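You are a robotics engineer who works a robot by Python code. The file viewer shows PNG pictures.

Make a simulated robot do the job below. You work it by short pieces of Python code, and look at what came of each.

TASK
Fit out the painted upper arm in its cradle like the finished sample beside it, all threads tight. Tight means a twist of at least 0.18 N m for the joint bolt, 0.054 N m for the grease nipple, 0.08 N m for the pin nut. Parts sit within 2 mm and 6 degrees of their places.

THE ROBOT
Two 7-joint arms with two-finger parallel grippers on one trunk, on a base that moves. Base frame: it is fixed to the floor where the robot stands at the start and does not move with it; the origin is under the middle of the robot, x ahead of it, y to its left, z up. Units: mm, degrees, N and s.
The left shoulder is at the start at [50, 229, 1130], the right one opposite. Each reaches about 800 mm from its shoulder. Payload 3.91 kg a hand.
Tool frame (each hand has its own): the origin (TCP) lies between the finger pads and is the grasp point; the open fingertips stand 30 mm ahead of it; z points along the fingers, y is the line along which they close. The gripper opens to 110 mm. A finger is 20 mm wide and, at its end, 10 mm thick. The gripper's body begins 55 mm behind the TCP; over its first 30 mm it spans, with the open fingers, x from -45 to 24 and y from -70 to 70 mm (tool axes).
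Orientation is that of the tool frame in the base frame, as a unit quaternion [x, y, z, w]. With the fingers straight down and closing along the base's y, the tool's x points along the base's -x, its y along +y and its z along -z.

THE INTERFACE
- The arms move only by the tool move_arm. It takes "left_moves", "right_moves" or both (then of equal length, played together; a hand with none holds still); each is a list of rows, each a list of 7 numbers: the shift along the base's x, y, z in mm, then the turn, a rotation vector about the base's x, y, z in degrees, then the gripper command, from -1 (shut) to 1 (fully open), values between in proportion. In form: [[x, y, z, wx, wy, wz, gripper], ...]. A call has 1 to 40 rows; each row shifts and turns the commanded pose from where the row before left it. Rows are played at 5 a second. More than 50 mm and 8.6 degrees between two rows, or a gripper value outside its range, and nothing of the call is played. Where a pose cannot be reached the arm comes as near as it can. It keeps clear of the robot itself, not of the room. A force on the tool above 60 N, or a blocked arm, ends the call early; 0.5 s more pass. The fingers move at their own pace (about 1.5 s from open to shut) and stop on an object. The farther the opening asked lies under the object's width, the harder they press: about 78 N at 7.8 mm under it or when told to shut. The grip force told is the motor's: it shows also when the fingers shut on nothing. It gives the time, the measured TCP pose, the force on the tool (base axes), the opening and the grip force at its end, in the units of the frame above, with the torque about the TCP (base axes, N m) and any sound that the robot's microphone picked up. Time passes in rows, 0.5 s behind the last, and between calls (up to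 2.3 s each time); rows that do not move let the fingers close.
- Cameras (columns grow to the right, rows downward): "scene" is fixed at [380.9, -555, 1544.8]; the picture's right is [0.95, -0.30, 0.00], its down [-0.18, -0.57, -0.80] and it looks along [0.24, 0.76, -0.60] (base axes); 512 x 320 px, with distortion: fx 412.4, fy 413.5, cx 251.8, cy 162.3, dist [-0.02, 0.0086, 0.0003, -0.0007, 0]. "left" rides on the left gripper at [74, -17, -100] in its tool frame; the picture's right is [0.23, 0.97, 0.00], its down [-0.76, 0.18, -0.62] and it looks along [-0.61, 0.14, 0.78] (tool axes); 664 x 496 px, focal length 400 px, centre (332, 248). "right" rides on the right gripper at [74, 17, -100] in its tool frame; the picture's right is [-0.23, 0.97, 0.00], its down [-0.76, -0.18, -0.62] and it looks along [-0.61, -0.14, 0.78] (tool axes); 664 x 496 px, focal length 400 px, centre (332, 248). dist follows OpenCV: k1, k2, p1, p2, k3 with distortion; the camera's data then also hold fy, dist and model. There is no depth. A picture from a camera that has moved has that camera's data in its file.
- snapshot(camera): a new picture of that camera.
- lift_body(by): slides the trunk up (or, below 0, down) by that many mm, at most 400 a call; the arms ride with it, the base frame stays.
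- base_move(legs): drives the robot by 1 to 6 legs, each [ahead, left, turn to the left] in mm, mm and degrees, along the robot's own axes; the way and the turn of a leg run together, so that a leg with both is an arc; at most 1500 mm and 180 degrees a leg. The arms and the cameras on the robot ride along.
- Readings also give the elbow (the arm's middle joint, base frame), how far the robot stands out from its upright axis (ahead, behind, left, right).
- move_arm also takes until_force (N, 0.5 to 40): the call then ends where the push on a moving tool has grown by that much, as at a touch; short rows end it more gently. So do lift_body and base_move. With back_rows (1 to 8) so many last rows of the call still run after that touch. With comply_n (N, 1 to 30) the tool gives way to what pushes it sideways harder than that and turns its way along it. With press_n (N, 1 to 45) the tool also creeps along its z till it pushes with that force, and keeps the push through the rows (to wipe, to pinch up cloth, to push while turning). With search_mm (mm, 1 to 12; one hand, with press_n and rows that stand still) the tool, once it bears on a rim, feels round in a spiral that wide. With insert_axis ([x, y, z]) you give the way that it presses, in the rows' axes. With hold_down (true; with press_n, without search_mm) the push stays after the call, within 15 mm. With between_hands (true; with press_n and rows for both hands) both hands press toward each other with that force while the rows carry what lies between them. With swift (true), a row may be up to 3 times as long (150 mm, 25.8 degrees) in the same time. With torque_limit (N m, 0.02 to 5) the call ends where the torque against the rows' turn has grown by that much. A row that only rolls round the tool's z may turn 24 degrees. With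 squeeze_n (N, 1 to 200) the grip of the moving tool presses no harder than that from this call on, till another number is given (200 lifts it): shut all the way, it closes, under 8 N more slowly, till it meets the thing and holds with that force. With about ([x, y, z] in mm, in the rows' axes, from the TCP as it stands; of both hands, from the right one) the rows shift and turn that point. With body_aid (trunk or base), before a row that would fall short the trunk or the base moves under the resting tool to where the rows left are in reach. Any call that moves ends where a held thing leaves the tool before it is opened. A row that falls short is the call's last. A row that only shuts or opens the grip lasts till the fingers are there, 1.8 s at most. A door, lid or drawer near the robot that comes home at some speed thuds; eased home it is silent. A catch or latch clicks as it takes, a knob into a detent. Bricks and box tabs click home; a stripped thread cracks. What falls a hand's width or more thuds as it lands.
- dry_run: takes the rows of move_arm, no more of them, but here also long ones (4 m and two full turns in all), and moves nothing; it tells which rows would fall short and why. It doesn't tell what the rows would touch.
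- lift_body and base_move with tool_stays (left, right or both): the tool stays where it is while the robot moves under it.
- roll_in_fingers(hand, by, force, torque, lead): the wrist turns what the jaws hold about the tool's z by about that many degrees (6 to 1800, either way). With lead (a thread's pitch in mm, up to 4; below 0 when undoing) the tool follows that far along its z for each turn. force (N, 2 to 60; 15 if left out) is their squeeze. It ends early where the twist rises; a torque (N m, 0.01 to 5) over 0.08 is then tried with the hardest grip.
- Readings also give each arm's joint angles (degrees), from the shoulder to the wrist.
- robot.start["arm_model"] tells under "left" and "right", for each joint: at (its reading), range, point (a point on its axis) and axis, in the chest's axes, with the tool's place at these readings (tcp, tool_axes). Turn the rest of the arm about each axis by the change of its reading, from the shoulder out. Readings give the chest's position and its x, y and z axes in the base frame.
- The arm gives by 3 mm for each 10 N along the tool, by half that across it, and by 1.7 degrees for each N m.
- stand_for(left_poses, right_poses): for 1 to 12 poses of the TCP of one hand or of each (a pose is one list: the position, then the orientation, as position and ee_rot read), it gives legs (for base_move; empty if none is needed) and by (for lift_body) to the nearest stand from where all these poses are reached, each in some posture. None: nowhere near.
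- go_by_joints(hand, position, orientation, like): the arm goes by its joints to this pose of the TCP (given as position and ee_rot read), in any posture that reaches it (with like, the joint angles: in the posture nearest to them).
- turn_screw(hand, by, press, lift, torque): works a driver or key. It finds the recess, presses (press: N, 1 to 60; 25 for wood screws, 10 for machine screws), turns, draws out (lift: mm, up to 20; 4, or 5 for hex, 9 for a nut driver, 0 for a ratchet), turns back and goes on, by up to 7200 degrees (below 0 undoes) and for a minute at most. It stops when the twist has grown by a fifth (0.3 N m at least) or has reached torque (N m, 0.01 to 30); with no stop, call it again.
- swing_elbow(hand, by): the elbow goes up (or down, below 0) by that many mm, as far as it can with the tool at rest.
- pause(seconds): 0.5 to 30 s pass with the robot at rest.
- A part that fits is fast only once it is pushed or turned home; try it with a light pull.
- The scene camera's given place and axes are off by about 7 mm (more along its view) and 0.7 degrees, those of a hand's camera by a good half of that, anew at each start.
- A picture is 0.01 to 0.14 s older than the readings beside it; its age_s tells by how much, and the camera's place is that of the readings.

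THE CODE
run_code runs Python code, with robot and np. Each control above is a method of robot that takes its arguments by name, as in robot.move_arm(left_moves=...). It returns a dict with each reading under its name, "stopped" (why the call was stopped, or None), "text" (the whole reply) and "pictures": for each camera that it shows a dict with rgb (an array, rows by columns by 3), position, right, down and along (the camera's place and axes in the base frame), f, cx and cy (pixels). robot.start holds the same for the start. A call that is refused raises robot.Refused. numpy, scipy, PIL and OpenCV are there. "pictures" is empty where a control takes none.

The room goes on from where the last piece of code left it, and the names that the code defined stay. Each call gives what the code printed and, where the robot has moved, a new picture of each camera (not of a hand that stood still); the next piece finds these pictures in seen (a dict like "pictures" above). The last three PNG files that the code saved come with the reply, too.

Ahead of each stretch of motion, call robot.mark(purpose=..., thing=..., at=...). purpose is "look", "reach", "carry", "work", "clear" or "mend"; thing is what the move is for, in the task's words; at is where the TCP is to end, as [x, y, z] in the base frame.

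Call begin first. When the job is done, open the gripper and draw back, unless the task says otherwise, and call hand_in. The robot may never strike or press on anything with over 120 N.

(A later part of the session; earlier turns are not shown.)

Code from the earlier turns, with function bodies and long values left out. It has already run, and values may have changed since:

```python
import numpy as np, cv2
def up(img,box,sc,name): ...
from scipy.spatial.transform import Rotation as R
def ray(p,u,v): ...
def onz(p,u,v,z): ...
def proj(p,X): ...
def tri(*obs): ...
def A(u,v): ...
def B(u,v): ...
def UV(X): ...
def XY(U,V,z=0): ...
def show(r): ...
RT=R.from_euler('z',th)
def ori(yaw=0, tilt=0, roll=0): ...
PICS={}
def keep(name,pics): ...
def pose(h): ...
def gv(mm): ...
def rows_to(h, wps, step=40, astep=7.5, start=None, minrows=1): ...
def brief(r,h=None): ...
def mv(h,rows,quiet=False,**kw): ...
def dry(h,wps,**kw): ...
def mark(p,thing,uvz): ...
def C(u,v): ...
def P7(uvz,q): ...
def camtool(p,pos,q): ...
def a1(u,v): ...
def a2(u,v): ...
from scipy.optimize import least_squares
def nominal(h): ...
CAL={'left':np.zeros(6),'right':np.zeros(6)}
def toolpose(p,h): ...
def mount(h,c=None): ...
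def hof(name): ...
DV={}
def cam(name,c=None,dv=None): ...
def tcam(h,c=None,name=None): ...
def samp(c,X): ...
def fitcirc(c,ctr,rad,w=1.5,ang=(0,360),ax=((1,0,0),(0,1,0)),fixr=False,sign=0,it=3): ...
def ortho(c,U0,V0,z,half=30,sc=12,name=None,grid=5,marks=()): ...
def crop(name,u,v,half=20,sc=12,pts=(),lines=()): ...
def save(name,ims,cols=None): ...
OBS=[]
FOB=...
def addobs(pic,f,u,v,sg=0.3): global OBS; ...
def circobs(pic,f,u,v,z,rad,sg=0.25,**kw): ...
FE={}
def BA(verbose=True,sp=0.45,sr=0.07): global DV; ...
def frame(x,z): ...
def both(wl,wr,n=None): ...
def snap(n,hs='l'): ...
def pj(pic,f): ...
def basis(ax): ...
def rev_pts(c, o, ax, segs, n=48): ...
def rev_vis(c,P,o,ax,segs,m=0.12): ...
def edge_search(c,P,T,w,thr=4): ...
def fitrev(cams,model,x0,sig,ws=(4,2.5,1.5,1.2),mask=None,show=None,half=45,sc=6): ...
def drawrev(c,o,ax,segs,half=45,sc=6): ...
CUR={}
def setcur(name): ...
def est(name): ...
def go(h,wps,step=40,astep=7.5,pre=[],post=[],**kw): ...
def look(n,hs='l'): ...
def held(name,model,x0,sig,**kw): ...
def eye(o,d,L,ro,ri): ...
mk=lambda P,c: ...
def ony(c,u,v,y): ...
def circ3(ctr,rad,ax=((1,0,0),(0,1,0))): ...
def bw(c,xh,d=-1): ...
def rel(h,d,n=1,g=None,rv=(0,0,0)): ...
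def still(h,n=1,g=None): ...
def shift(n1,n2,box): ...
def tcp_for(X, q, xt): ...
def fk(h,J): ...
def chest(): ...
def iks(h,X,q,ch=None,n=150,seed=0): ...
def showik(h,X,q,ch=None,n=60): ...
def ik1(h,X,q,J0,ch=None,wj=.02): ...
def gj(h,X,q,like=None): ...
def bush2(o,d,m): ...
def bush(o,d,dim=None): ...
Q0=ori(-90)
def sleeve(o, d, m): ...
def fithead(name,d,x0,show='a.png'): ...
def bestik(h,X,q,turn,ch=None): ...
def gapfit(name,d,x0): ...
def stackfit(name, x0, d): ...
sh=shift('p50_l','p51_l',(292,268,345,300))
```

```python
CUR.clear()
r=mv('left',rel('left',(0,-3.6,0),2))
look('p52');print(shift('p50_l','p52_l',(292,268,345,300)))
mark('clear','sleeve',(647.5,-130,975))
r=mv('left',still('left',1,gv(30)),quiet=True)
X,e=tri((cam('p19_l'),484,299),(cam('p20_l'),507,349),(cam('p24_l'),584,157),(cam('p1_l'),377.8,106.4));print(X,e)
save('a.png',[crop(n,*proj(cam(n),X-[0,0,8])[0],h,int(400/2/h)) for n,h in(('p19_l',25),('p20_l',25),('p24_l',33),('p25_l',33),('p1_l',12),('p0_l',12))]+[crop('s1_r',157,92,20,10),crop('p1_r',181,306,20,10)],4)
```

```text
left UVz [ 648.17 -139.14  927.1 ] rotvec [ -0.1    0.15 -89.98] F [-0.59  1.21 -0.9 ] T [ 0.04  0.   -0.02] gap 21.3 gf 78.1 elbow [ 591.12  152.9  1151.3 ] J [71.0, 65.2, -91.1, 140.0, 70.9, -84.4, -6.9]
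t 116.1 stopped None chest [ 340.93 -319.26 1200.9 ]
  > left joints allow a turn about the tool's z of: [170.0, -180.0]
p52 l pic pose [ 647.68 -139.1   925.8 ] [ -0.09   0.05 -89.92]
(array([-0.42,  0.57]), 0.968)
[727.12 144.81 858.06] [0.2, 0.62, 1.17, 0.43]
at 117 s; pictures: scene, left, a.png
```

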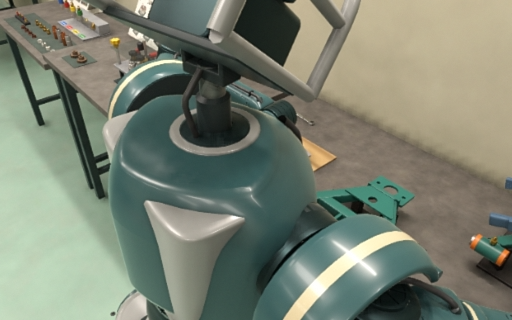

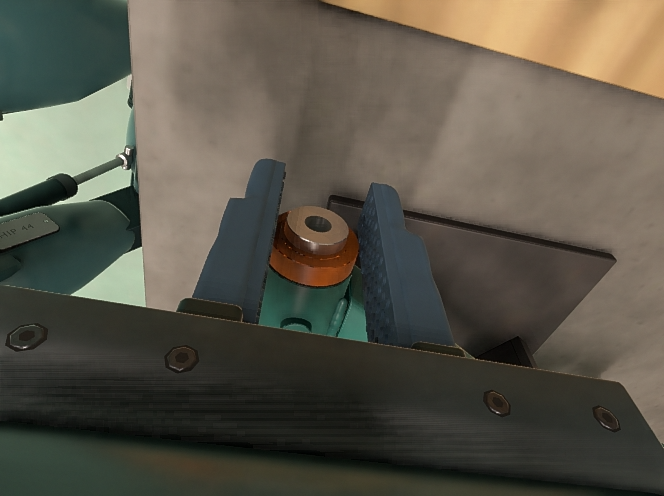

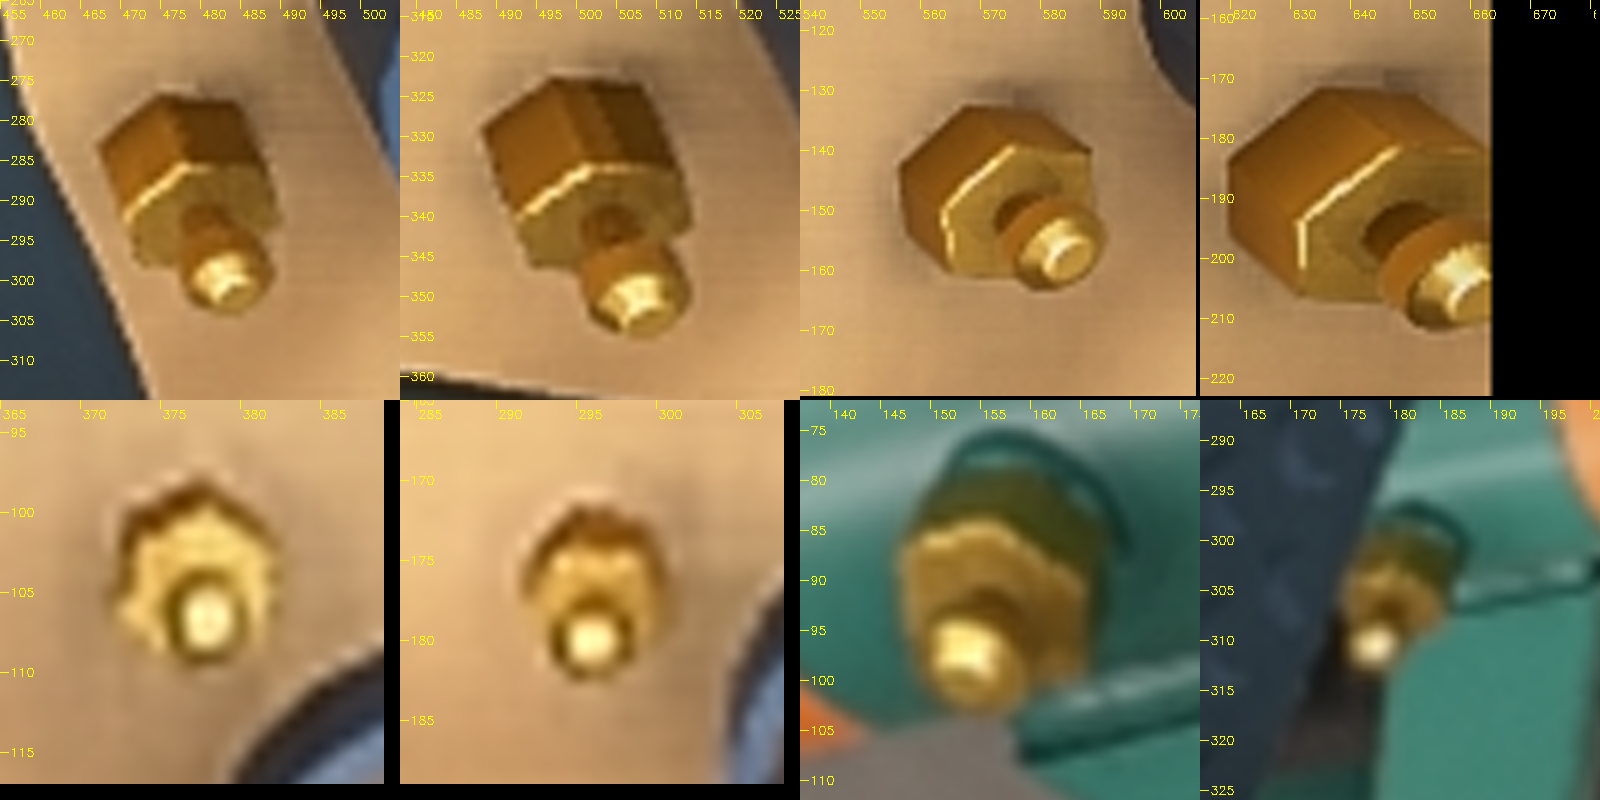

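```python
def hex_edges(c,ctr,af,z0,z1,ang,Q=np.eye(3),n=7,poly=None):
    # prism; ang: direction (deg from +U towards +V) of a flat's normal. returns points, tangents, visibility
    if poly is None:
        a=np.radians(ang+30+60*np.arange(6));V=np.stack([np.cos(a),np.sin(a)],1)*af/np.sqrt(3)
    else:
        ca,sa=np.cos(np.radians(ang)),np.sin(np.radians(ang));V=np.array(poly)@np.array([[ca,sa],[-sa,ca]])
    V=V+np.array(ctr[:2]);m=len(V);P=[];T=[];vis=[];t=np.linspace(.15,.85,n)[:,None];cp=Q.T@c['position']
    fr=[]
    for i in range(m):
        e=V[(i+1)%m]-V[i];fr.append((cp[:2]-V[i])@[e[1],-e[0]]>0)
    for i in range(m):
        A_,B_=V[i],V[(i+1)%m]
        for z,v in((z1,True),(z0,fr[i])):
            P.append(np.c_[A_+(B_-A_)*t,np.full(n,z)]);T.append(np.tile([*(B_-A_),0],(n,1)));vis+=[v]*n
        P.append(np.c_[np.tile(A_,(n,1)),z0+(z1-z0)*t]);T.append(np.tile([0,0,1.],(n,1)));vis+=[fr[i] or fr[i-1]]*n
    T=np.vstack(T);return np.vstack(P)@Q.T,(T/np.linalg.norm(T,axis=1)[:,None])@Q.T,np.array(vis)
def fitgen(cams,model,x0,sig,ws=(3,2,1.5,1.2),show=None,half=25,sc=8,cols=4):
    x=np.array(x0,float);x0=x.copy();sig=np.array(sig,float)
    for w in ws:
        data=[]
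        for c in cams:
            P,T,v=model(c,x);q,nn,ok,wt=edge_search(c,P,T,w);data.append((c,v&ok,q,nn,wt))
        f=lambda x:np.concatenate([(((proj(c,model(c,x)[0])-q)*nn).sum(1)*wt)[m] for c,m,q,nn,wt in data]+[(x-x0)/sig*.5])
        def loss(z):
            r=np.array([np.log1p(z),1/(1+z),-1/(1+z)**2]);k=len(x);r[0,-k:]=z[-k:];r[1,-k:]=1;r[2,-k:]=0;return r
        o=least_squares(f,x,loss=loss,f_scale=max(.4,w/4),x_scale=np.minimum(sig,1));x=o.x
    print('fit',x,'med',round(float(np.median(abs(o.fun))),2),'n',len(o.fun))
    if show:
        ims=[]
        for c in cams:
            P,T,v=model(c,x);uv=proj(c,P[v]);PICS['_t']=c;m=(uv.min(0)+uv.max(0))/2;ims.append(crop('_t',m[0],m[1],half,sc,pts=uv))
        save(show,ims,min(cols,len(ims)))
    return x
def nipm(c,x):
    P,T,v=hex_edges(c,x[:2],x[2],x[3],x[4],x[5])
    sg=[(x[4],x[6]-5.5,2,2,0),(x[6]-4.5,x[6]-2,3.3,3.3,0),(x[6]-2,x[6],3.3,1.8,0)]
    v=v&rev_vis(c,P,[x[0],x[1],0],[0,0,1],sg)
    a=np.linspace(0,2*np.pi,12,endpoint=False);D=np.c_[np.cos(a),np.sin(a),0*a]
    return P,T,v
cs=[cam(n) for n in('p19_l','p20_l','p24_l','p25_l')]
for c in cs: print(onz(c,*{0:(479.5,292.5),1:(504,341.5),2:(576,150.5),3:(648,195)}[[id(k) for k in cs].index(id(c))],851))
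xn=fitgen(cs,nipm,[727.5,145,10,843.5,851,5,859],[2,2,1,3,3,20,.1],ws=(4,3,2,1.5,1.2),show='a.png')
```

```text
[727.14 143.39 851.  ]
[728.45 143.04 851.  ]
[728.49 144.43 851.  ]
[727.58 143.49 851.  ]
fit [727.99 143.4   11.09 843.01 850.46 -21.24 859.  ] med 0.25 n 303
at 117 s; pictures: a.png
```

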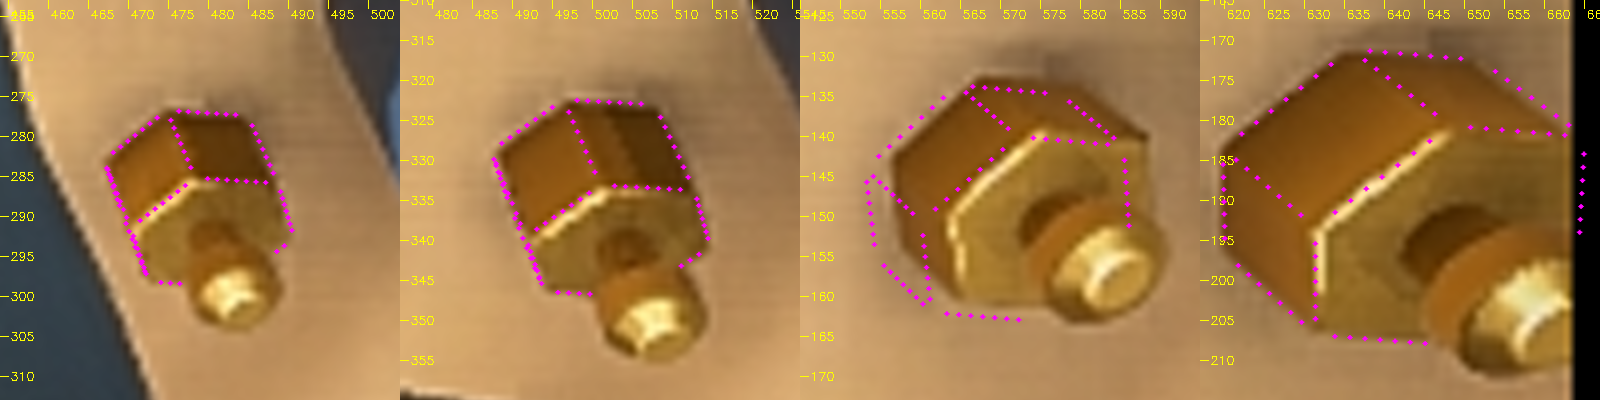

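```python
print(fitcirc(cam('p19_l'),[746.6,173.4,857],19.5,w=1.5),fitcirc(cam('p1_l'),[746.6,173.4,857],19.5,w=1.5))
P=cam('p52_l')['P'];CUR['left']=(XY(*(P+[0,-.5,0])),pose('left')[1])
Qn=ori(-111.2)
mark('reach','grease nipple',(728,143.4,874.5))
w=[(P+[0,10,6],Q0,None,11),((665,-80,950),None,gv(19),45),((725,125,925),Qn,None,45),((728,143.6,897),Qn,None,17)]
r=go('left',w)
look('p53')
c=cam('p53_l')
x=fitgen([c],nipm,xn,[2,2,.05,.1,.1,5,.1],ws=(5,3,2,1.5,1.2),show='a.png',half=45,sc=8);print(c['P'])
```

```text
(array([747.18, 173.12, 857.  ]), np.float64(19.30811207978668), 0.3447082805283319) (array([746.78, 172.15, 857.  ]), np.float64(18.958751699338848), 0.3235638338489313)
left UVz [729.34 144.51 896.9 ] rotvec [  -0.21   -0.37 -111.43] F [ 0.67 -0.49  0.6 ] T [ 0.01  0.02 -0.02] gap 19.2 gf 0.1 elbow [ 457.43  211.22 1200.6 ] J [65.4, 94.1, -87.5, 103.7, 86.7, -68.1, -94.1]
t 119.2 stopped None chest [ 341.34 -319.32 1196.4 ]
  > left joints allow a turn about the tool's z of: [70.0, -260.0]
p53 l pic pose [728.23 142.42 896.84] [  -0.17   -0.38 -111.43]
fit [726.26 143.42  11.07 843.   850.46 -16.77 859.  ] med 0.25 n 69
[728.79 143.47 896.87]
at 119 s; pictures: scene, left, a.png
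```

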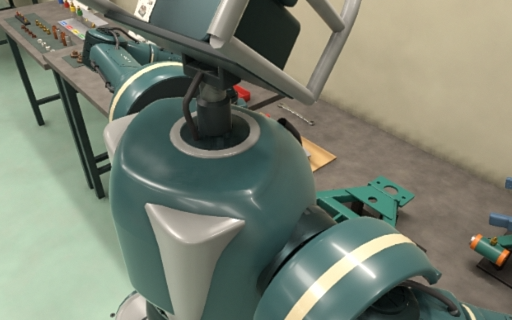

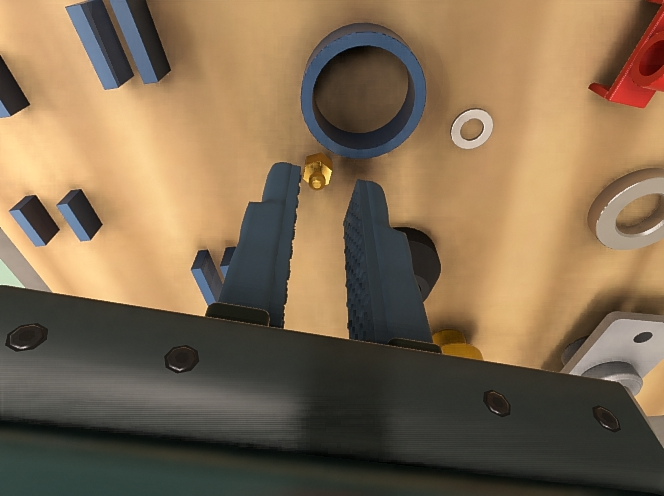

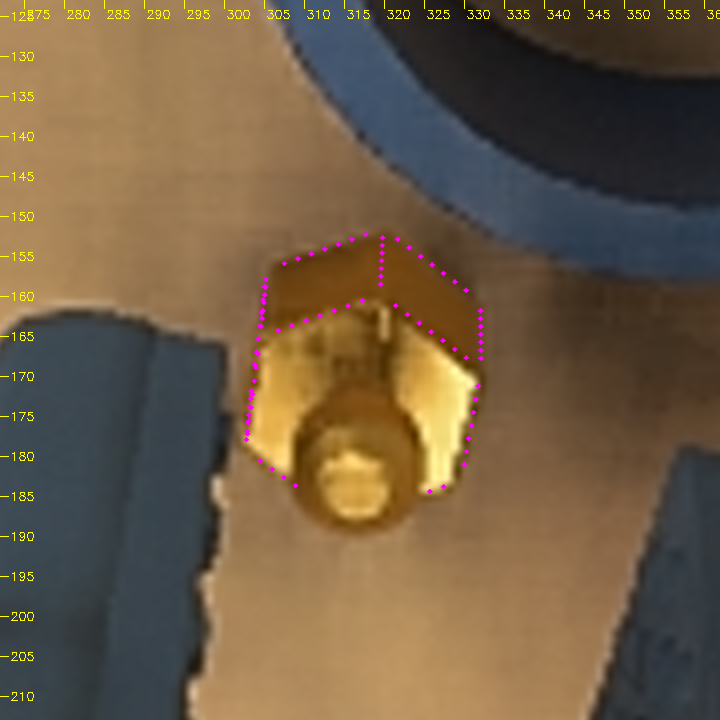

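```python
Qn=ori(-108.5)
r=go('left',[((726.4,143.5,880),Qn,None,9)],quiet=True)
r=mv('left',rel('left',(0,0,-10),10),until_force=2.5)
look('p54')
def tooldown(name):
    # the camera in tool axes flipped so that z is up: (x, -y, -z); heights are then -z_tool
    t=tcam('left',name=name);F=np.diag([1,-1,-1.])
    return dict(t,position=F@t['position'],right=F@t['right'],down=F@t['down'],along=F@t['along'])
t=tooldown('p54_l')
x=fitgen([t],lambda c,x:nipm(c,[x[0],x[1],11.05,x[2],x[2]+7.45,x[3],x[2]+16]),[0,0,-30,30],[2,2,.3,5],ws=(5,3,2,1.5,1.2),show='a.png',half=45,sc=8)
```

```text
left UVz [726.03 142.18 877.2 ] rotvec [   0.08   -0.29 -108.6 ] F [-0.3   0.34  0.5 ] T [-0.01  0.01  0.  ] gap 19.2 gf 0.0 elbow [ 461.15  210.8  1196.5 ] J [63.3, 93.1, -89.1, 103.0, 85.3, -64.4, -90.5]
t 121.9 stopped stopped in row 7 (left hand): the force on the tool changed by as much as was asked; the commanded pose now lies on the row's line, as far along as the tool got chest [ 341.22 -319.6  1196.3 ]
  > left joints allow a turn about the tool's z of: [80.0, -260.0]
  > stopped in row 7 (left hand): the force on the tool changed by as much as was asked; the commanded pose now lies on the row's line, as far along as the tool got
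p54 l pic pose [727.07 142.55 876.17] [   0.24   -0.28 -108.56]
fit [  2.15   0.11 -30.15  28.12] med 0.22 n 82
at 122 s; pictures: scene, left, a.png
```

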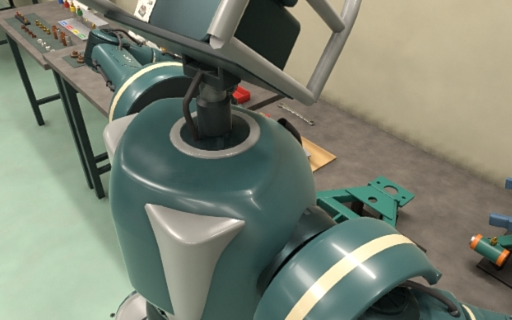

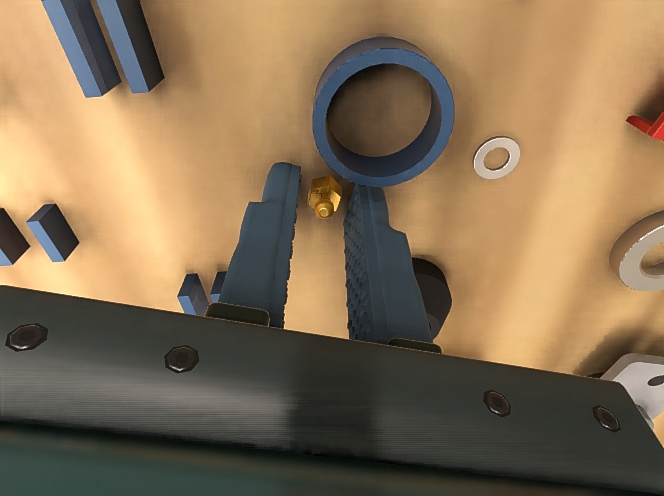

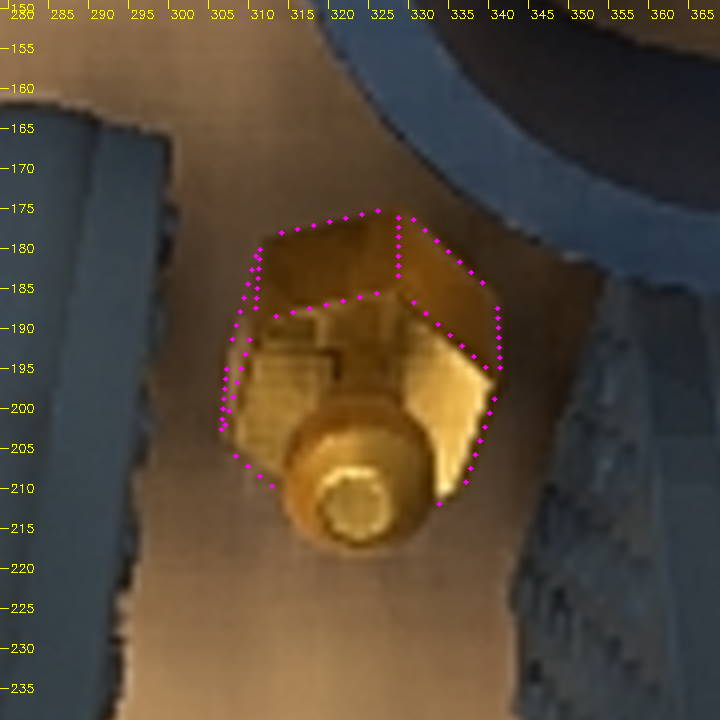

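```python
def inview(pic,X,m=12):
    u,v=proj(cam(pic),X)[0];return m<u<664-m and m<v<285+u*0.13-m
def auto(pic,f,rad,z=None,w=1.5,**kw):
    c=cam(pic);X=FE[f].copy()
    if z is not None: X[2]=z
    if not inview(pic,X): print(pic,f,'out');return
    X1,rr,e=fitcirc(c,X,rad,w=w,fixr=True,**kw);X1,rr,e=fitcirc(c,X1,rad,w=.7,**kw)
    print(pic,f,X1,round(rr,2),round(e,2))
    if e<.15 and abs(rr/rad-1)<.07: addobs(pic,f,*proj(c,X1)[0],.3)
for pic in('p19_l','p45_l'): auto(pic,'w2',7.55)
for pic in('p53_l','p54_l'): auto(pic,'w1',7.55)
for pic in('p19_l','p20_l','p53_l','p54_l'): auto(pic,'ring',19.2,ang=(0,360))
for pic in('p24_l','p29_l','p30_l','p32_l','p25_l'): auto(pic,'boot',7.45,w=2)
for pic in('p32_l',): auto(pic,'yel',9.05,w=2)
for pic in('p14_l','p15_l','p16_l','p18_l'): auto(pic,'nL',2.56,w=1.8)
FE['nR']=np.array([647.4,-431.5,928.7])
for pic in('p22_l','p27_l','p36_l','p40_l','p44_l','p1_r'): auto(pic,'nR',2.56,w=1.8)
for pic in('p14_l','p15_l','p16_l'): auto(pic,'G',10.15,w=2)
BA(sp=.45)
```

```text
p19_l w2 [787.42 208.61 845.53] 8.0 0.1
p45_l w2 [787.5  209.43 845.53] 7.99 0.08
p53_l w1 [787.9  151.67 844.88] 7.91 0.04
p54_l w1 [788.84 150.7  844.88] 7.94 0.02
p19_l ring [746.78 172.86 857.09] 19.34 0.3
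p20_l ring [747.61 173.1  857.09] 19.45 0.23
p53_l ring [748.07 173.66 857.09] 19.35 0.23
p54_l ring [745.99 172.82 857.09] 19.56 0.31
p24_l boot [759.63  90.02 867.43] 7.5 0.04
p29_l boot [758.22  89.13 867.43] 7.55 0.0
p30_l boot [757.83  90.33 867.43] 7.54 0.0
p32_l boot [757.77  90.57 867.43] 7.53 0.01
p25_l boot [757.95  89.32 867.43] 7.49 0.04
p32_l yel [784.72  24.77 895.3 ] 9.17 0.09
p14_l nL [ 649.42 -182.45  928.8 ] 2.57 0.01
p15_l nL [ 648.64 -181.91  928.8 ] 2.56 0.0
p16_l nL [ 648.12 -181.62  928.8 ] 2.55 0.0
p18_l nL [ 652.06 -180.93  928.8 ] 2.87 0.24
p22_l nR [ 649.13 -431.85  928.7 ] 2.55 0.05
p27_l nR [ 647.89 -432.31  928.7 ] 2.57 0.0
p36_l nR [ 647.47 -432.    928.7 ] 2.56 0.0
p40_l nR [ 648.03 -431.93  928.7 ] 2.56 0.0
p44_l nR [ 648.06 -431.17  928.7 ] 2.56 0.0
p1_r nR [ 649.01 -430.32  928.7 ] 2.41 0.05
p14_l G [ 793.43 -305.85  925.37] 10.11 0.14
p15_l G out
p16_l G [ 792.04 -304.33  925.37] 10.03 0.19
L [ 1.35  1.97  1.47 -0.08  0.27 -0.72] [0.21 0.19 0.4  0.06 0.07 0.06]
R [-3.42 -2.75  3.16 -0.21 -0.66  0.44] [0.24 0.27 0.45 0.08 0.08 0.07]
finger [ 9.52 29.55] rms 0.6531378656793886
p0_l [ 0.31  0.08 -0.11  0.07 -0.    0.04]
p0_r [ 0.03 -0.17  0.04 -0.02 -0.01 -0.01]
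p11_l [-0.29 -0.15 -0.04  0.    0.02 -0.01]
p14_l [-1.62  0.61 -0.23 -0.03 -0.03  0.03]
p15_l [ 0.75  0.6   0.08  0.   -0.   -0.01]
p16_l [ 0.08 -0.71  0.34  0.   -0.   -0.  ]
p19_l [-0.18  0.59 -0.46  0.02  0.04  0.04]
p1_l [ 0.22  0.03 -0.1   0.01  0.   -0.01]
p1_r [ 0.05 -0.19  0.31 -0.03 -0.01 -0.01]
p22_l [-0.25 -0.03 -0.14  0.    0.   -0.  ]
p24_l [-0.49 -0.04 -0.48  0.    0.04 -0.01]
p25_l [ 0.35  0.27  0.25 -0.   -0.02  0.02]
p26_l [ 1.68  1.19 -0.   -0.    0.   -0.02]
p27_l [ 0.14 -0.03  0.04  0.    0.   -0.  ]
p29_l [-0.13  1.27 -0.44 -0.    0.02  0.03]
p2_l [-0.25 -0.47  0.05 -0.1   0.03 -0.03]
p2_r [-0.1   0.39 -0.15  0.02  0.01  0.01]
p30_l [ 0.03 -0.45  0.2  -0.   -0.01 -0.01]
p32_l [-0.15 -0.71 -0.12  0.    0.01 -0.03]
p36_l [ 0.34  0.41 -0.08 -0.    0.   -0.01]
p3_l [-0.43  0.24  0.35  0.01 -0.03 -0.04]
p3_r [ 0.06 -0.51 -0.17  0.03 -0.03 -0.04]
p40_l [-0.25  0.21 -0.08 -0.   -0.    0.01]
p44_l [-0.02 -0.48  0.08 -0.01  0.    0.  ]
p45_l [-0.37 -1.3   0.22 -0.01 -0.01 -0.04]
p53_l [ 1.23  0.48  0.03  0.01 -0.02  0.01]
p54_l [-0.4  -0.17 -0.06 -0.    0.01 -0.  ]
p6_l [ 0.14 -0.25  0.48 -0.04 -0.05 -0.01]
s1_r [ 0.1  -0.39  0.15 -0.02 -0.02 -0.03]
G [ 793.82 -306.68  925.53] [0.35 0.37 0.42] 3
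J [ 867.48 -306.88  912.07] [0.39 0.45 0.49] 2
SboltL [1087.3  -630.49  926.74] [2.59 0.58 2.68] 2
SboltR [1089.13 -699.97  924.17] [2.46 0.81 2.54] 2
SlipL [1057.03 -623.54  929.76] [2.1  0.56 2.43] 2
Snut [1080.05 -664.2   963.26] [2.45 0.57 2.26] 2
Spin [1086.12 -664.77  969.84] [2.57 0.58 2.24] 2
Syel [1013.61 -664.82  971.15] [1.49 0.51 1.8 ] 2
W [862.76 105.65 852.32] [0.77 0.44 1.45] 3
bolt1 [733.51 -46.5  866.22] [0.54 0.54 0.95] 4
bolt2 [733.39  12.46 866.24] [0.58 0.56 1.  ] 4
boot [757.85  89.88 868.55] [0.63 0.38 0.85] 8
c1 [578.6  -86.86 844.13] [0.41 0.88 1.25] 3
c2 [948.97 -87.56 843.11] [0.84 0.68 0.9 ] 5
c3 [946.39 242.9  845.53] [1.26 0.67 1.77] 3
cubeA [672.53  13.03 852.64] [0.58 0.73 1.69] 3
hL [ 867.41 -271.79  912.02] [0.41 0.41 0.48] 4
hR [ 867.41 -341.64  912.5 ] [0.4  0.49 0.54] 2
jh1 [861.55 -32.39 862.85] [0.54 0.49 0.69] 5
jh2 [879.27  35.49 863.87] [0.75 0.49 1.21] 3
nL [ 648.53 -181.89  929.13] [0.26 0.27 0.48] 8
nR [ 648.23 -431.69  929.34] [0.26 0.38 0.78] 7
nut [692.63  26.45 851.88] [0.68 0.7  1.67] 3
ring [747.44 172.78 857.62] [1.13 0.6  2.37] 2
w1 [788.26 151.68 846.55] [0.45 0.35 0.88] 5
w2 [787.83 208.3  846.  ] [0.49 0.37 0.8 ] 5
wr [1028.78   86.59  848.24] [1.75 0.62 2.03] 3
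yel [784.35  24.68 896.34] [0.41 0.38 0.57] 5
  big ('p0_l', 'cubeA') [-0.59  1.49]
  big ('p3_r', 'c2') [ 2.   -1.09]
left finger res [ 0.11  0.65  0.16  0.16  0.09 -0.29  0.09 -0.05  0.11  0.25 -0.37 -0.3 ]
right finger res [-0.01 -0.09  0.5  -0.11 -0.24 -0.35 -0.05  0.19]
at 122 s; pictures: none, as the robot has not moved
```

```python
def toolrel(h,dx,dy,dz,n=1,g=None):
    q=RT.inv()*pose(h)[1];return rel(h,q.apply([dx,dy,dz]),n,g)
CUR.clear()
r=mv('left',toolrel('left',1.0,0,2.5,2)+still('left',2))
look('p55')
x=fitgen([tooldown('p55_l')],lambda c,x:nipm(c,[x[0],x[1],x[4],x[2],x[2]+7.45,x[3],x[2]+16]),[0,0,-30,30,11],[2,2,.05,5,.5],ws=(5,3,2,1.5,1.2),show='a.png',half=45,sc=8)
for n in('p54_l','p55_l'):
    t=tooldown(n);print(fitcirc(t,onz(t,497,157,-28.4),7.9,w=1.2),cam(n)['P'])
```

```text
left UVz [726.03 142.18 877.2 ] rotvec [   0.08   -0.29 -108.6 ] F [-0.96 -2.63  3.7 ] T [-0.01  0.07  0.  ] gap 19.3 gf 0.0 elbow [ 461.15  210.8  1196.5 ] J [63.2, 93.1, -89.0, 102.8, 85.5, -64.4, -90.7]
t 122.8 stopped None chest [ 341.36 -318.46 1197.8 ]
  > left_mean force: [0.48, -1.93, 5.28]
  > right_mean force: [0.45, -0.01, -0.35]
  > left joints allow a turn about the tool's z of: [80.0, -260.0]
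p55 l pic pose [727.04 142.63 876.18] [   0.17   -0.35 -108.54]
fit [  2.24   0.11 -30.    27.32  10.65] med 0.23 n 84
(array([ 28.95, -54.47, -28.4 ]), np.float64(7.731931380256777), 0.0016885936644999155) [726.67 142.38 876.11]
(array([ 28.92, -54.5 , -28.4 ]), np.float64(7.73060600182794), 0.0047705768967998274) [726.54 142.4  876.69]
at 123 s; pictures: scene, a.png
```

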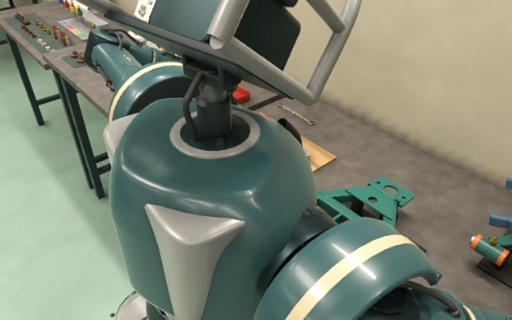

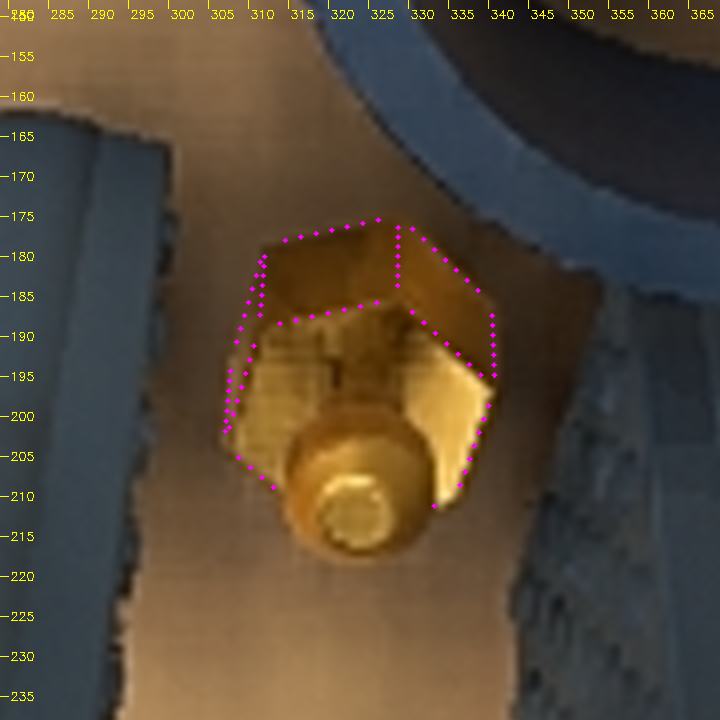

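```python
t=tcam('left')
pts=lambda g:proj(t,[[sx*9.52,sy*g/2,z] for sx in(1,-1) for sy in(-1,1) for z in(29.55,)])
print(pts(19.2));print(proj(t,[[9.52,-9.6,31.55],[9.52,9.6,31.55]]))
save('a.png',[crop('p53_l',325,195,(50,45),9,pts=pts(19.2)),crop('p55_l',325,195,(50,45),9,pts=pts(19.2))])
save('b.png',[crop('p45_l',551,285,25,12),crop('p55_l',497,157,30,10),crop('p19_l',634,221,25,12)])
```

```text
[[302.43 166.77]
 [355.02 178.34]
 [292.72 211.09]
 [341.6  220.97]]
[[302.74 164.18]
 [354.76 175.67]]
at 123 s; pictures: a.png, b.png
```

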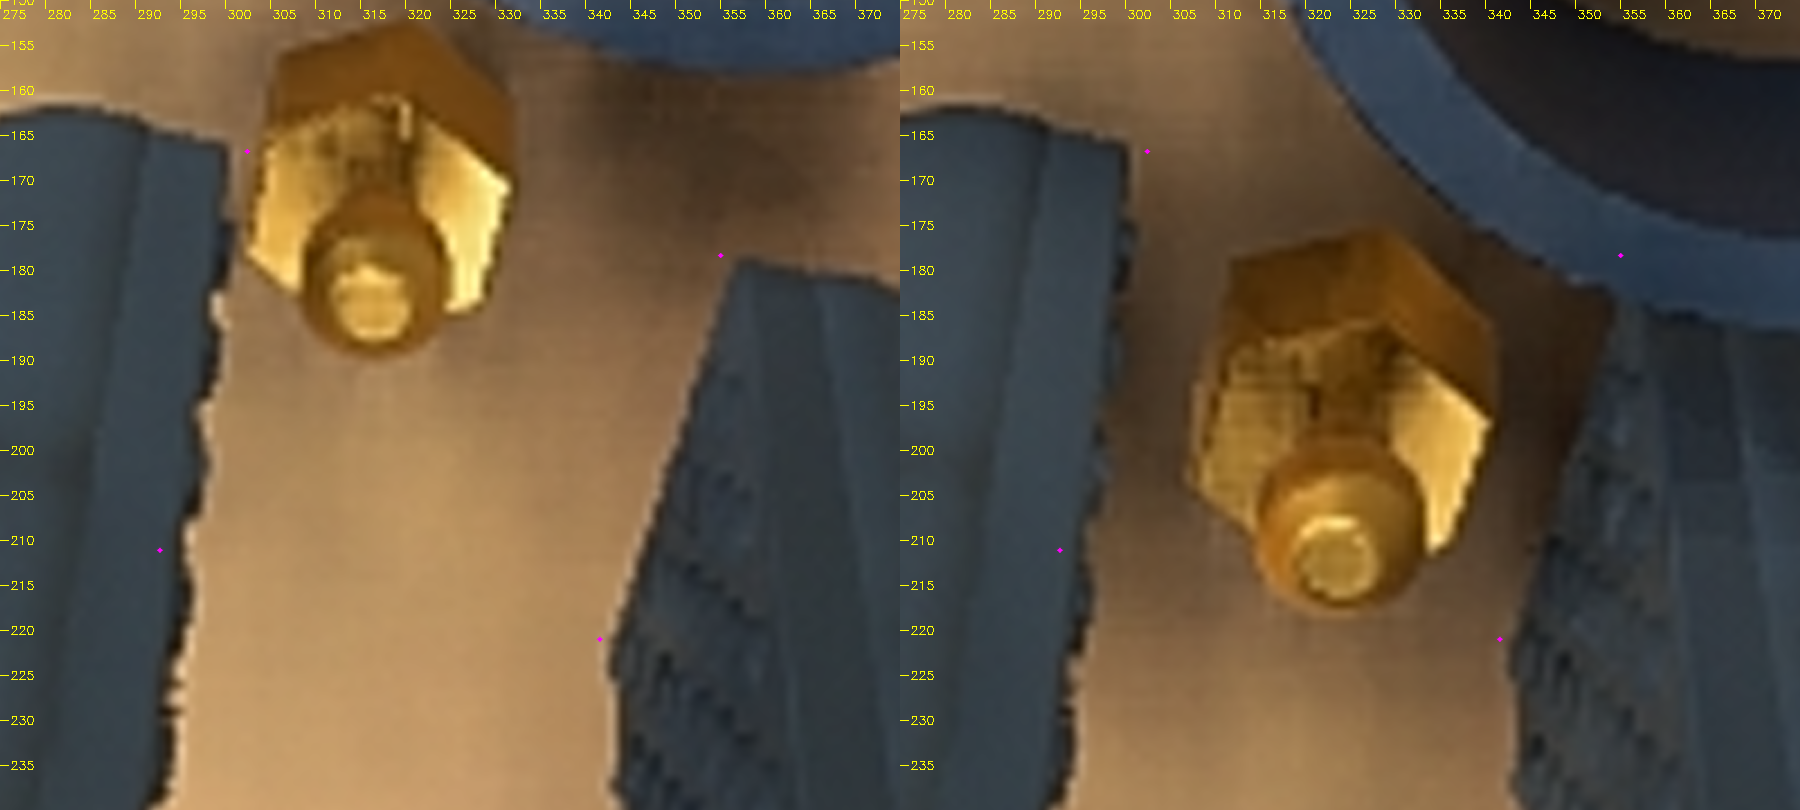

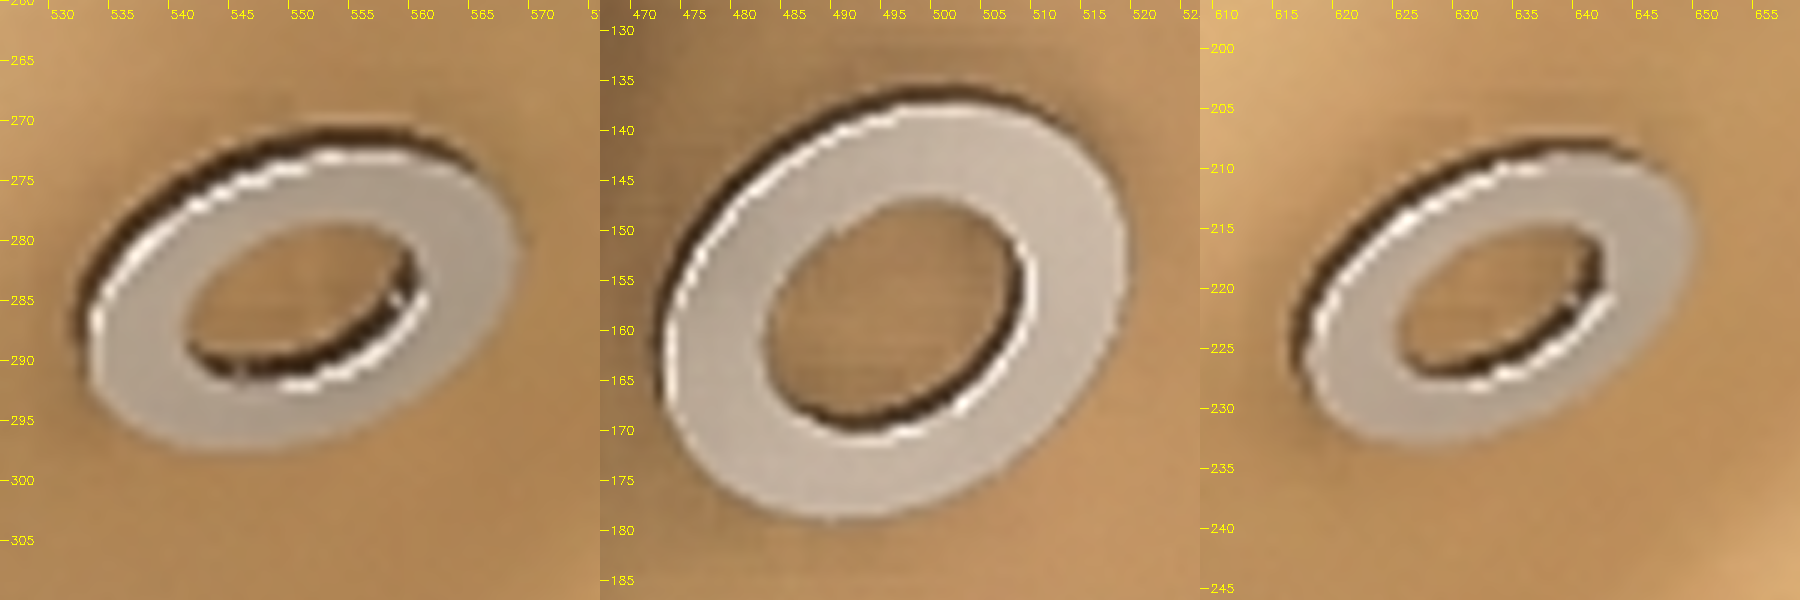

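```python
save('a.png',[crop(n,u,v,12,20) for n,u,v in(('p19_l',262,157),('p19_l',392,187),('p19_l',377,228),('p45_l',279,162),('p45_l',376,183),('p45_l',361,225),('p44_l',279,162),('p44_l',376,183),('p44_l',361,225))],3)
```

```text
at 123 s; pictures: a.png
```

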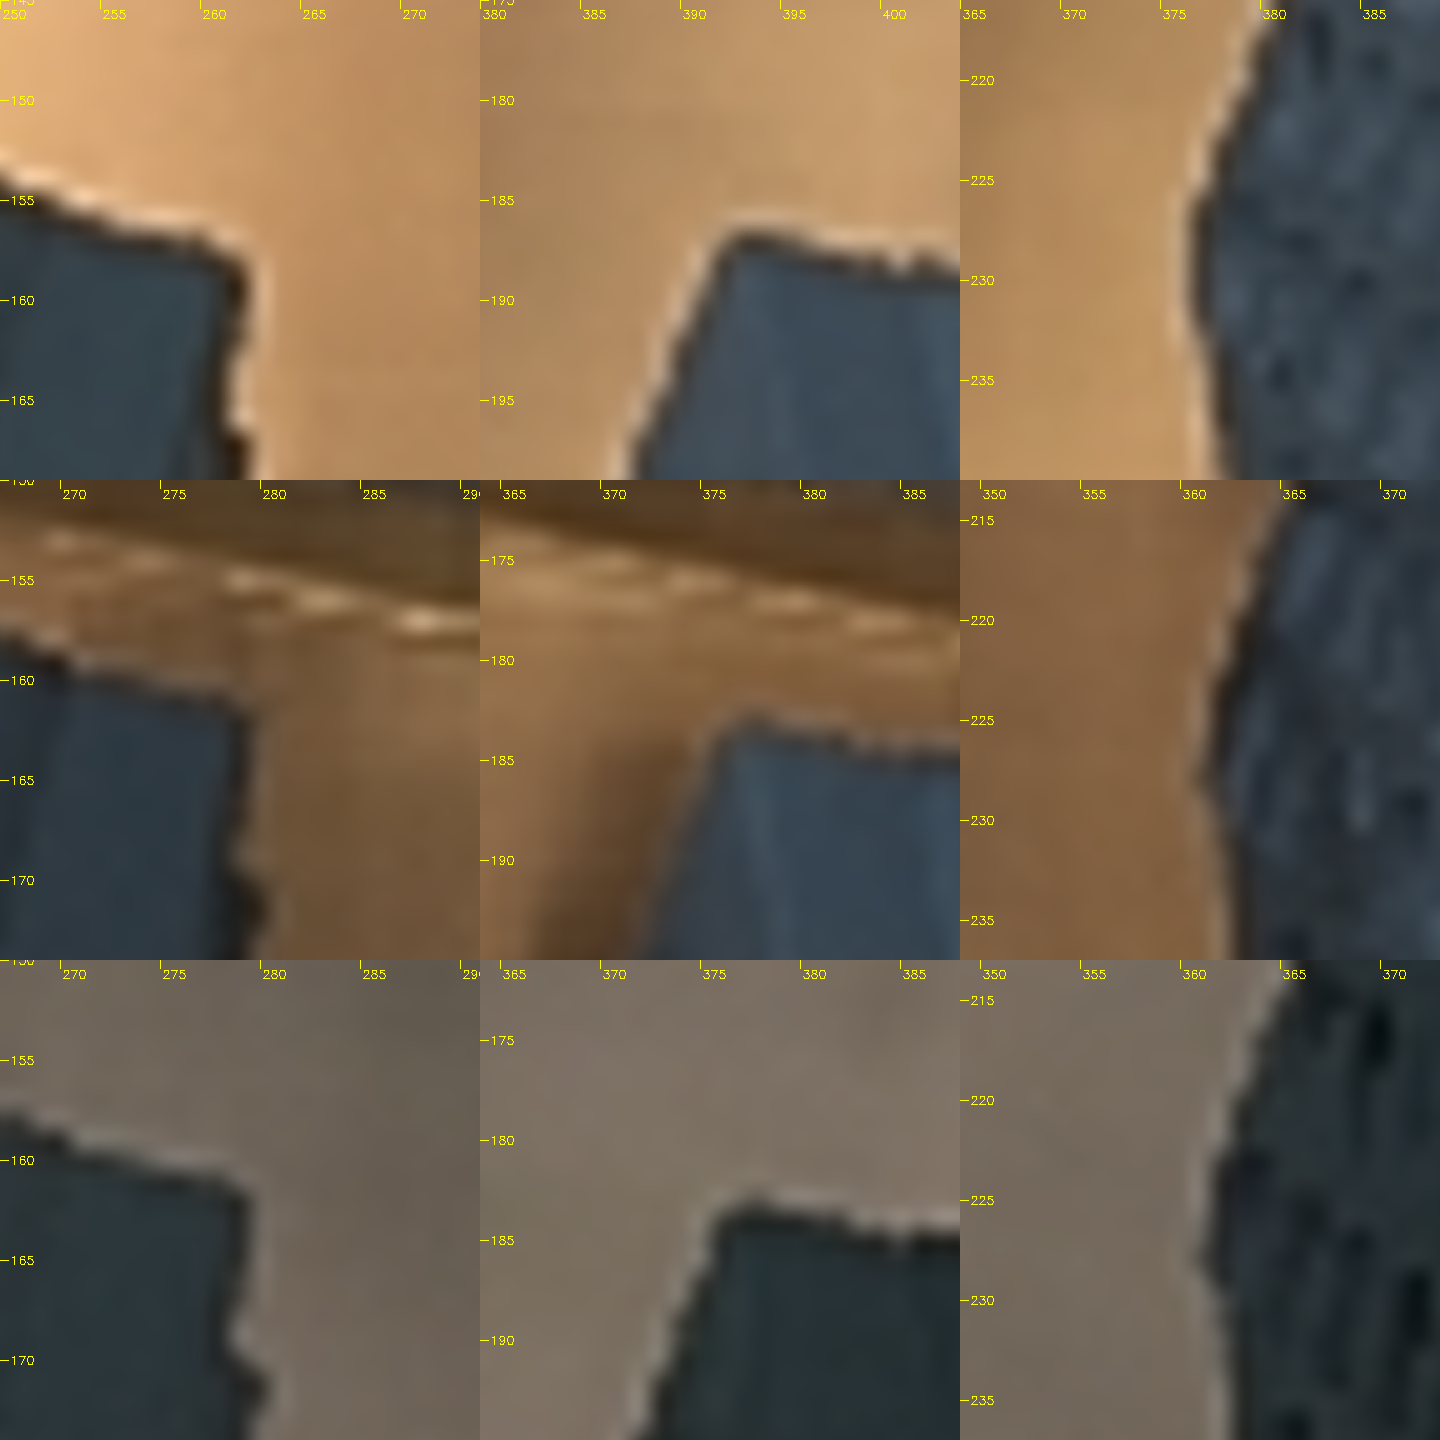

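```python
FOB['left']=[((10,-55.05,30),169.0,136.8),((-10,-55.05,30),169.3,186.0),((10,55.05,30),471.3,204.2),((-10,55.05,30),450.2,243.0),
 ((10,-29.85,30),243.6,153.6),((10,29.85,30),409.4,190.5),((10,-23.2,30),262.7,157.6),((10,23.2,30),391.8,186.2),((-10,23.2,30),376.2,228.5),
 ((10,-17,30),279.8,161.2),((10,17,30),376.0,182.3),((-10,17,30),361.0,225.3),((10,-9.6,30),300.3,165.8),((10,9.6,30),356.6,178.4),((-10,9.6,30),342.6,222.0)]
import inspect
def BA(verbose=True,sp=0.45,sr=0.07):
    global DV
    cnt={}
    for o in OBS: cnt[o[1]]=cnt.get(o[1],0)+1
    obs=[o for o in OBS if cnt[o[1]]>1]
    fs=sorted({o[1] for o in obs});ps=sorted({o[0] for o in obs})
    X0=[FE[f] if f in FE else tri(*[(cam(o[0]),o[2],o[3]) for o in obs if o[1]==f])[0] for f in fs]
    x0=np.concatenate([CAL['left'],CAL['right'],[9.5,30,.7],np.zeros(6*len(ps)),np.ravel(X0)]);n0=15+6*len(ps)
    byp={p:[o for o in obs if o[0]==p] for p in ps};idx={p:[fs.index(o[1]) for o in byp[p]] for p in ps};arr={p:np.array([o[2:] for o in byp[p]]) for p in ps}
    TP={p:toolpose(PICS[p],hof(p)) for p in ps}
    fp=lambda h,hw,tz,pad:np.array([[np.sign(o[0][0])*hw,o[0][1]+np.sign(o[0][1])*pad,tz] for o in FOB[h]])
    def res(x):
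        c={'left':x[:6],'right':x[6:12]};hw,tz,pad=x[12:15];dv=x[15:n0].reshape(-1,6);X=x[n0:].reshape(-1,3);out=[]
        mt={h:mount(h,c[h]) for h in c};dR=R.from_rotvec(dv[:,3:],degrees=True).as_matrix()
        for i,p in enumerate(ps):
            P,Q=TP[p];Q=dR[i]@Q;t,M=mt[hof(p)];Y=(X[idx[p]]-(P+dv[i,:3]+Q@t))@(Q@M)
            out.append(((np.array([332,248])+400.2*Y[:,:2]/Y[:,2:]-arr[p][:,:2])/arr[p][:,2:]).ravel())
        for h in c:
            out.append(((proj(tcam(h,c[h]),fp(h,hw,tz,pad))-np.array([o[1:] for o in FOB[h]]))/0.4).ravel());out.append(c[h]/[3,3,3,.5,.5,.5])
        out.append((dv/[sp,sp,sp,sr,sr,sr]).ravel());out.append([(hw-9.6)/.3,(tz-29.8)/.2,(pad-.7)/.5])
        if 'p54_l' in ps: out.append([(TP['p54_l'][0][2]+dv[ps.index('p54_l'),2]-30+1.5-X[fs.index('w1'),2])/.4])
        return np.concatenate(out)
    o=least_squares(res,x0,loss='soft_l1',f_scale=2);x=o.x
    sd=np.sqrt(np.diag(np.linalg.inv(o.jac.T@o.jac)))
    CAL['left'],CAL['right']=x[:6].copy(),x[6:12].copy()
    DV.update({p:x[15+6*i:21+6*i].copy() for i,p in enumerate(ps)})
    for i,f in enumerate(fs): FE[f]=x[n0+3*i:n0+3*i+3].copy()
    print('L',x[:6],sd[:6]);print('R',x[6:12],sd[6:12]);print('finger',x[12:15],'rms',np.sqrt(np.mean(o.fun**2)))
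    if verbose:
        for i,f in enumerate(fs):
            if f[0]!='S': print(f,FE[f],sd[n0+3*i:n0+3*i+3],cnt[f])
    for o_ in obs:
        e=proj(cam(o_[0]),FE[o_[1]])[0]-o_[2:4]
        if np.linalg.norm(e)>2.5*o_[4]: print('  big',o_[:2],e)
    print('finger res',(proj(tcam('left'),fp('left',*x[12:15]))-np.array([q[1:] for q in FOB['left']])).ravel())
BA()
x=fitgen([tooldown('p55_l')],lambda c,x:nipm(c,[x[0],x[1],x[4],x[2],x[2]+7.45,x[3],x[2]+16]),[2,0,-30,28,11],[2,2,.05,5,.5],ws=(3,2,1.5,1.2))
```

```text
L [ 2.42  1.71  0.18 -0.11  0.2  -0.76] [0.23 0.17 0.3  0.06 0.07 0.05]
R [-2.44 -2.68  1.75 -0.25 -0.68  0.42] [0.25 0.25 0.32 0.08 0.08 0.06]
finger [ 9.72 29.78  0.74] rms 0.6368955675906444
G [ 793.93 -306.17  926.46] [0.34 0.34 0.4 ] 3
J [ 867.87 -306.3   912.85] [0.38 0.43 0.47] 2
W [862.93 106.41 853.62] [0.74 0.39 1.4 ] 3
bolt1 [733.43 -45.8  867.63] [0.54 0.53 0.95] 4
bolt2 [733.41  13.09 867.45] [0.58 0.52 0.96] 4
boot [757.84  90.65 869.73] [0.61 0.36 0.76] 8
c1 [578.48 -86.11 845.61] [0.41 0.87 1.22] 3
c2 [949.3  -86.89 844.48] [0.8  0.62 0.87] 5
c3 [946.61 243.89 847.01] [1.23 0.66 1.72] 3
cubeA [672.53  13.56 853.65] [0.58 0.7  1.65] 3
hL [ 867.79 -271.19  912.96] [0.4  0.39 0.45] 4
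hR [ 867.79 -341.15  913.23] [0.4  0.46 0.52] 2
jh1 [861.75 -31.74 864.15] [0.51 0.43 0.64] 5
jh2 [879.46  36.19 865.18] [0.72 0.43 1.17] 3
nL [ 648.25 -181.13  930.09] [0.26 0.27 0.44] 8
nR [ 647.96 -430.96  930.45] [0.25 0.37 0.75] 7
nut [692.67  27.   852.87] [0.67 0.67 1.62] 3
ring [747.41 173.52 858.82] [1.12 0.58 2.33] 2
w1 [788.41 152.46 847.6 ] [0.36 0.31 0.51] 5
w2 [787.89 209.12 847.24] [0.45 0.34 0.7 ] 5
wr [1029.14   87.46  849.79] [1.72 0.56 2.  ] 3
yel [784.43  25.34 897.58] [0.38 0.33 0.49] 5
  big ('p0_l', 'cubeA') [-0.6   1.48]
  big ('p3_r', 'c2') [ 1.73 -1.2 ]
finger res [-0.33  0.26 -0.27  0.15  0.27 -0.41  0.06  0.09 -0.15 -0.06 -0.26 -0.46 -0.18  0.14  0.33  0.09 -0.18 -0.44  0.25  0.4   0.06  0.45  0.05 -0.27
  0.37  0.34  0.01  0.07  0.35 -0.64]
fit [  2.37   0.09 -30.    27.5   10.78] med 0.21 n 84
at 123 s; pictures: none, as the robot has not moved
```

```python
CUR.clear()
r=mv('left',toolrel('left',1.3,0,-3.6,2))
look('p56')
def nipfit(name,zb,szb=.4,show='a.png',x0=(0,0),ang=28):
    return fitgen([tooldown(name)],lambda c,x:nipm(c,[x[0],x[1],10.8,x[2],x[2]+7.45,x[3],x[2]+16]),[*x0,-zb,ang],[2,2,szb,5],ws=(4,3,2,1.5,1.2),show=show,half=45,sc=8)
def wdepth(name,u,v,r0=7.78):
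    t=tooldown(name);X,rr,e=fitcirc(t,onz(t,u,v,-29),7.7,w=1.5);d=t['position'][2]+29;return d*r0/rr-t['position'][2],rr,e
print(wdepth('p55_l',497,157),wdepth('p56_l',495,162))
x=nipfit('p56_l',31)
```

```text
left UVz [725.54 145.5  877.7 ] rotvec [   0.08   -0.29 -108.6 ] F [-0.06 -0.41 -0.9 ] T [ 0.02  0.01 -0.02] gap 19.1 gf 0.1 elbow [ 460.5   206.53 1198.9 ] J [63.3, 93.3, -88.9, 102.7, 85.6, -64.6, -91.0]
t 123.7 stopped None chest [ 341.49 -318.41 1196.9 ]
  > left joints allow a turn about the tool's z of: [80.0, -260.0]
p56 l pic pose [726.16 146.21 878.2 ] [   0.08   -0.19 -108.62]
(np.float64(27.773438637593628), np.float64(7.854788148540186), 0.003381957354471332) (np.float64(28.895266882675315), np.float64(7.7863303231453775), 0.004796313783058892)
fit [  0.18  -0.74 -31.09  28.05] med 0.24 n 80
at 124 s; pictures: scene, a.png
```

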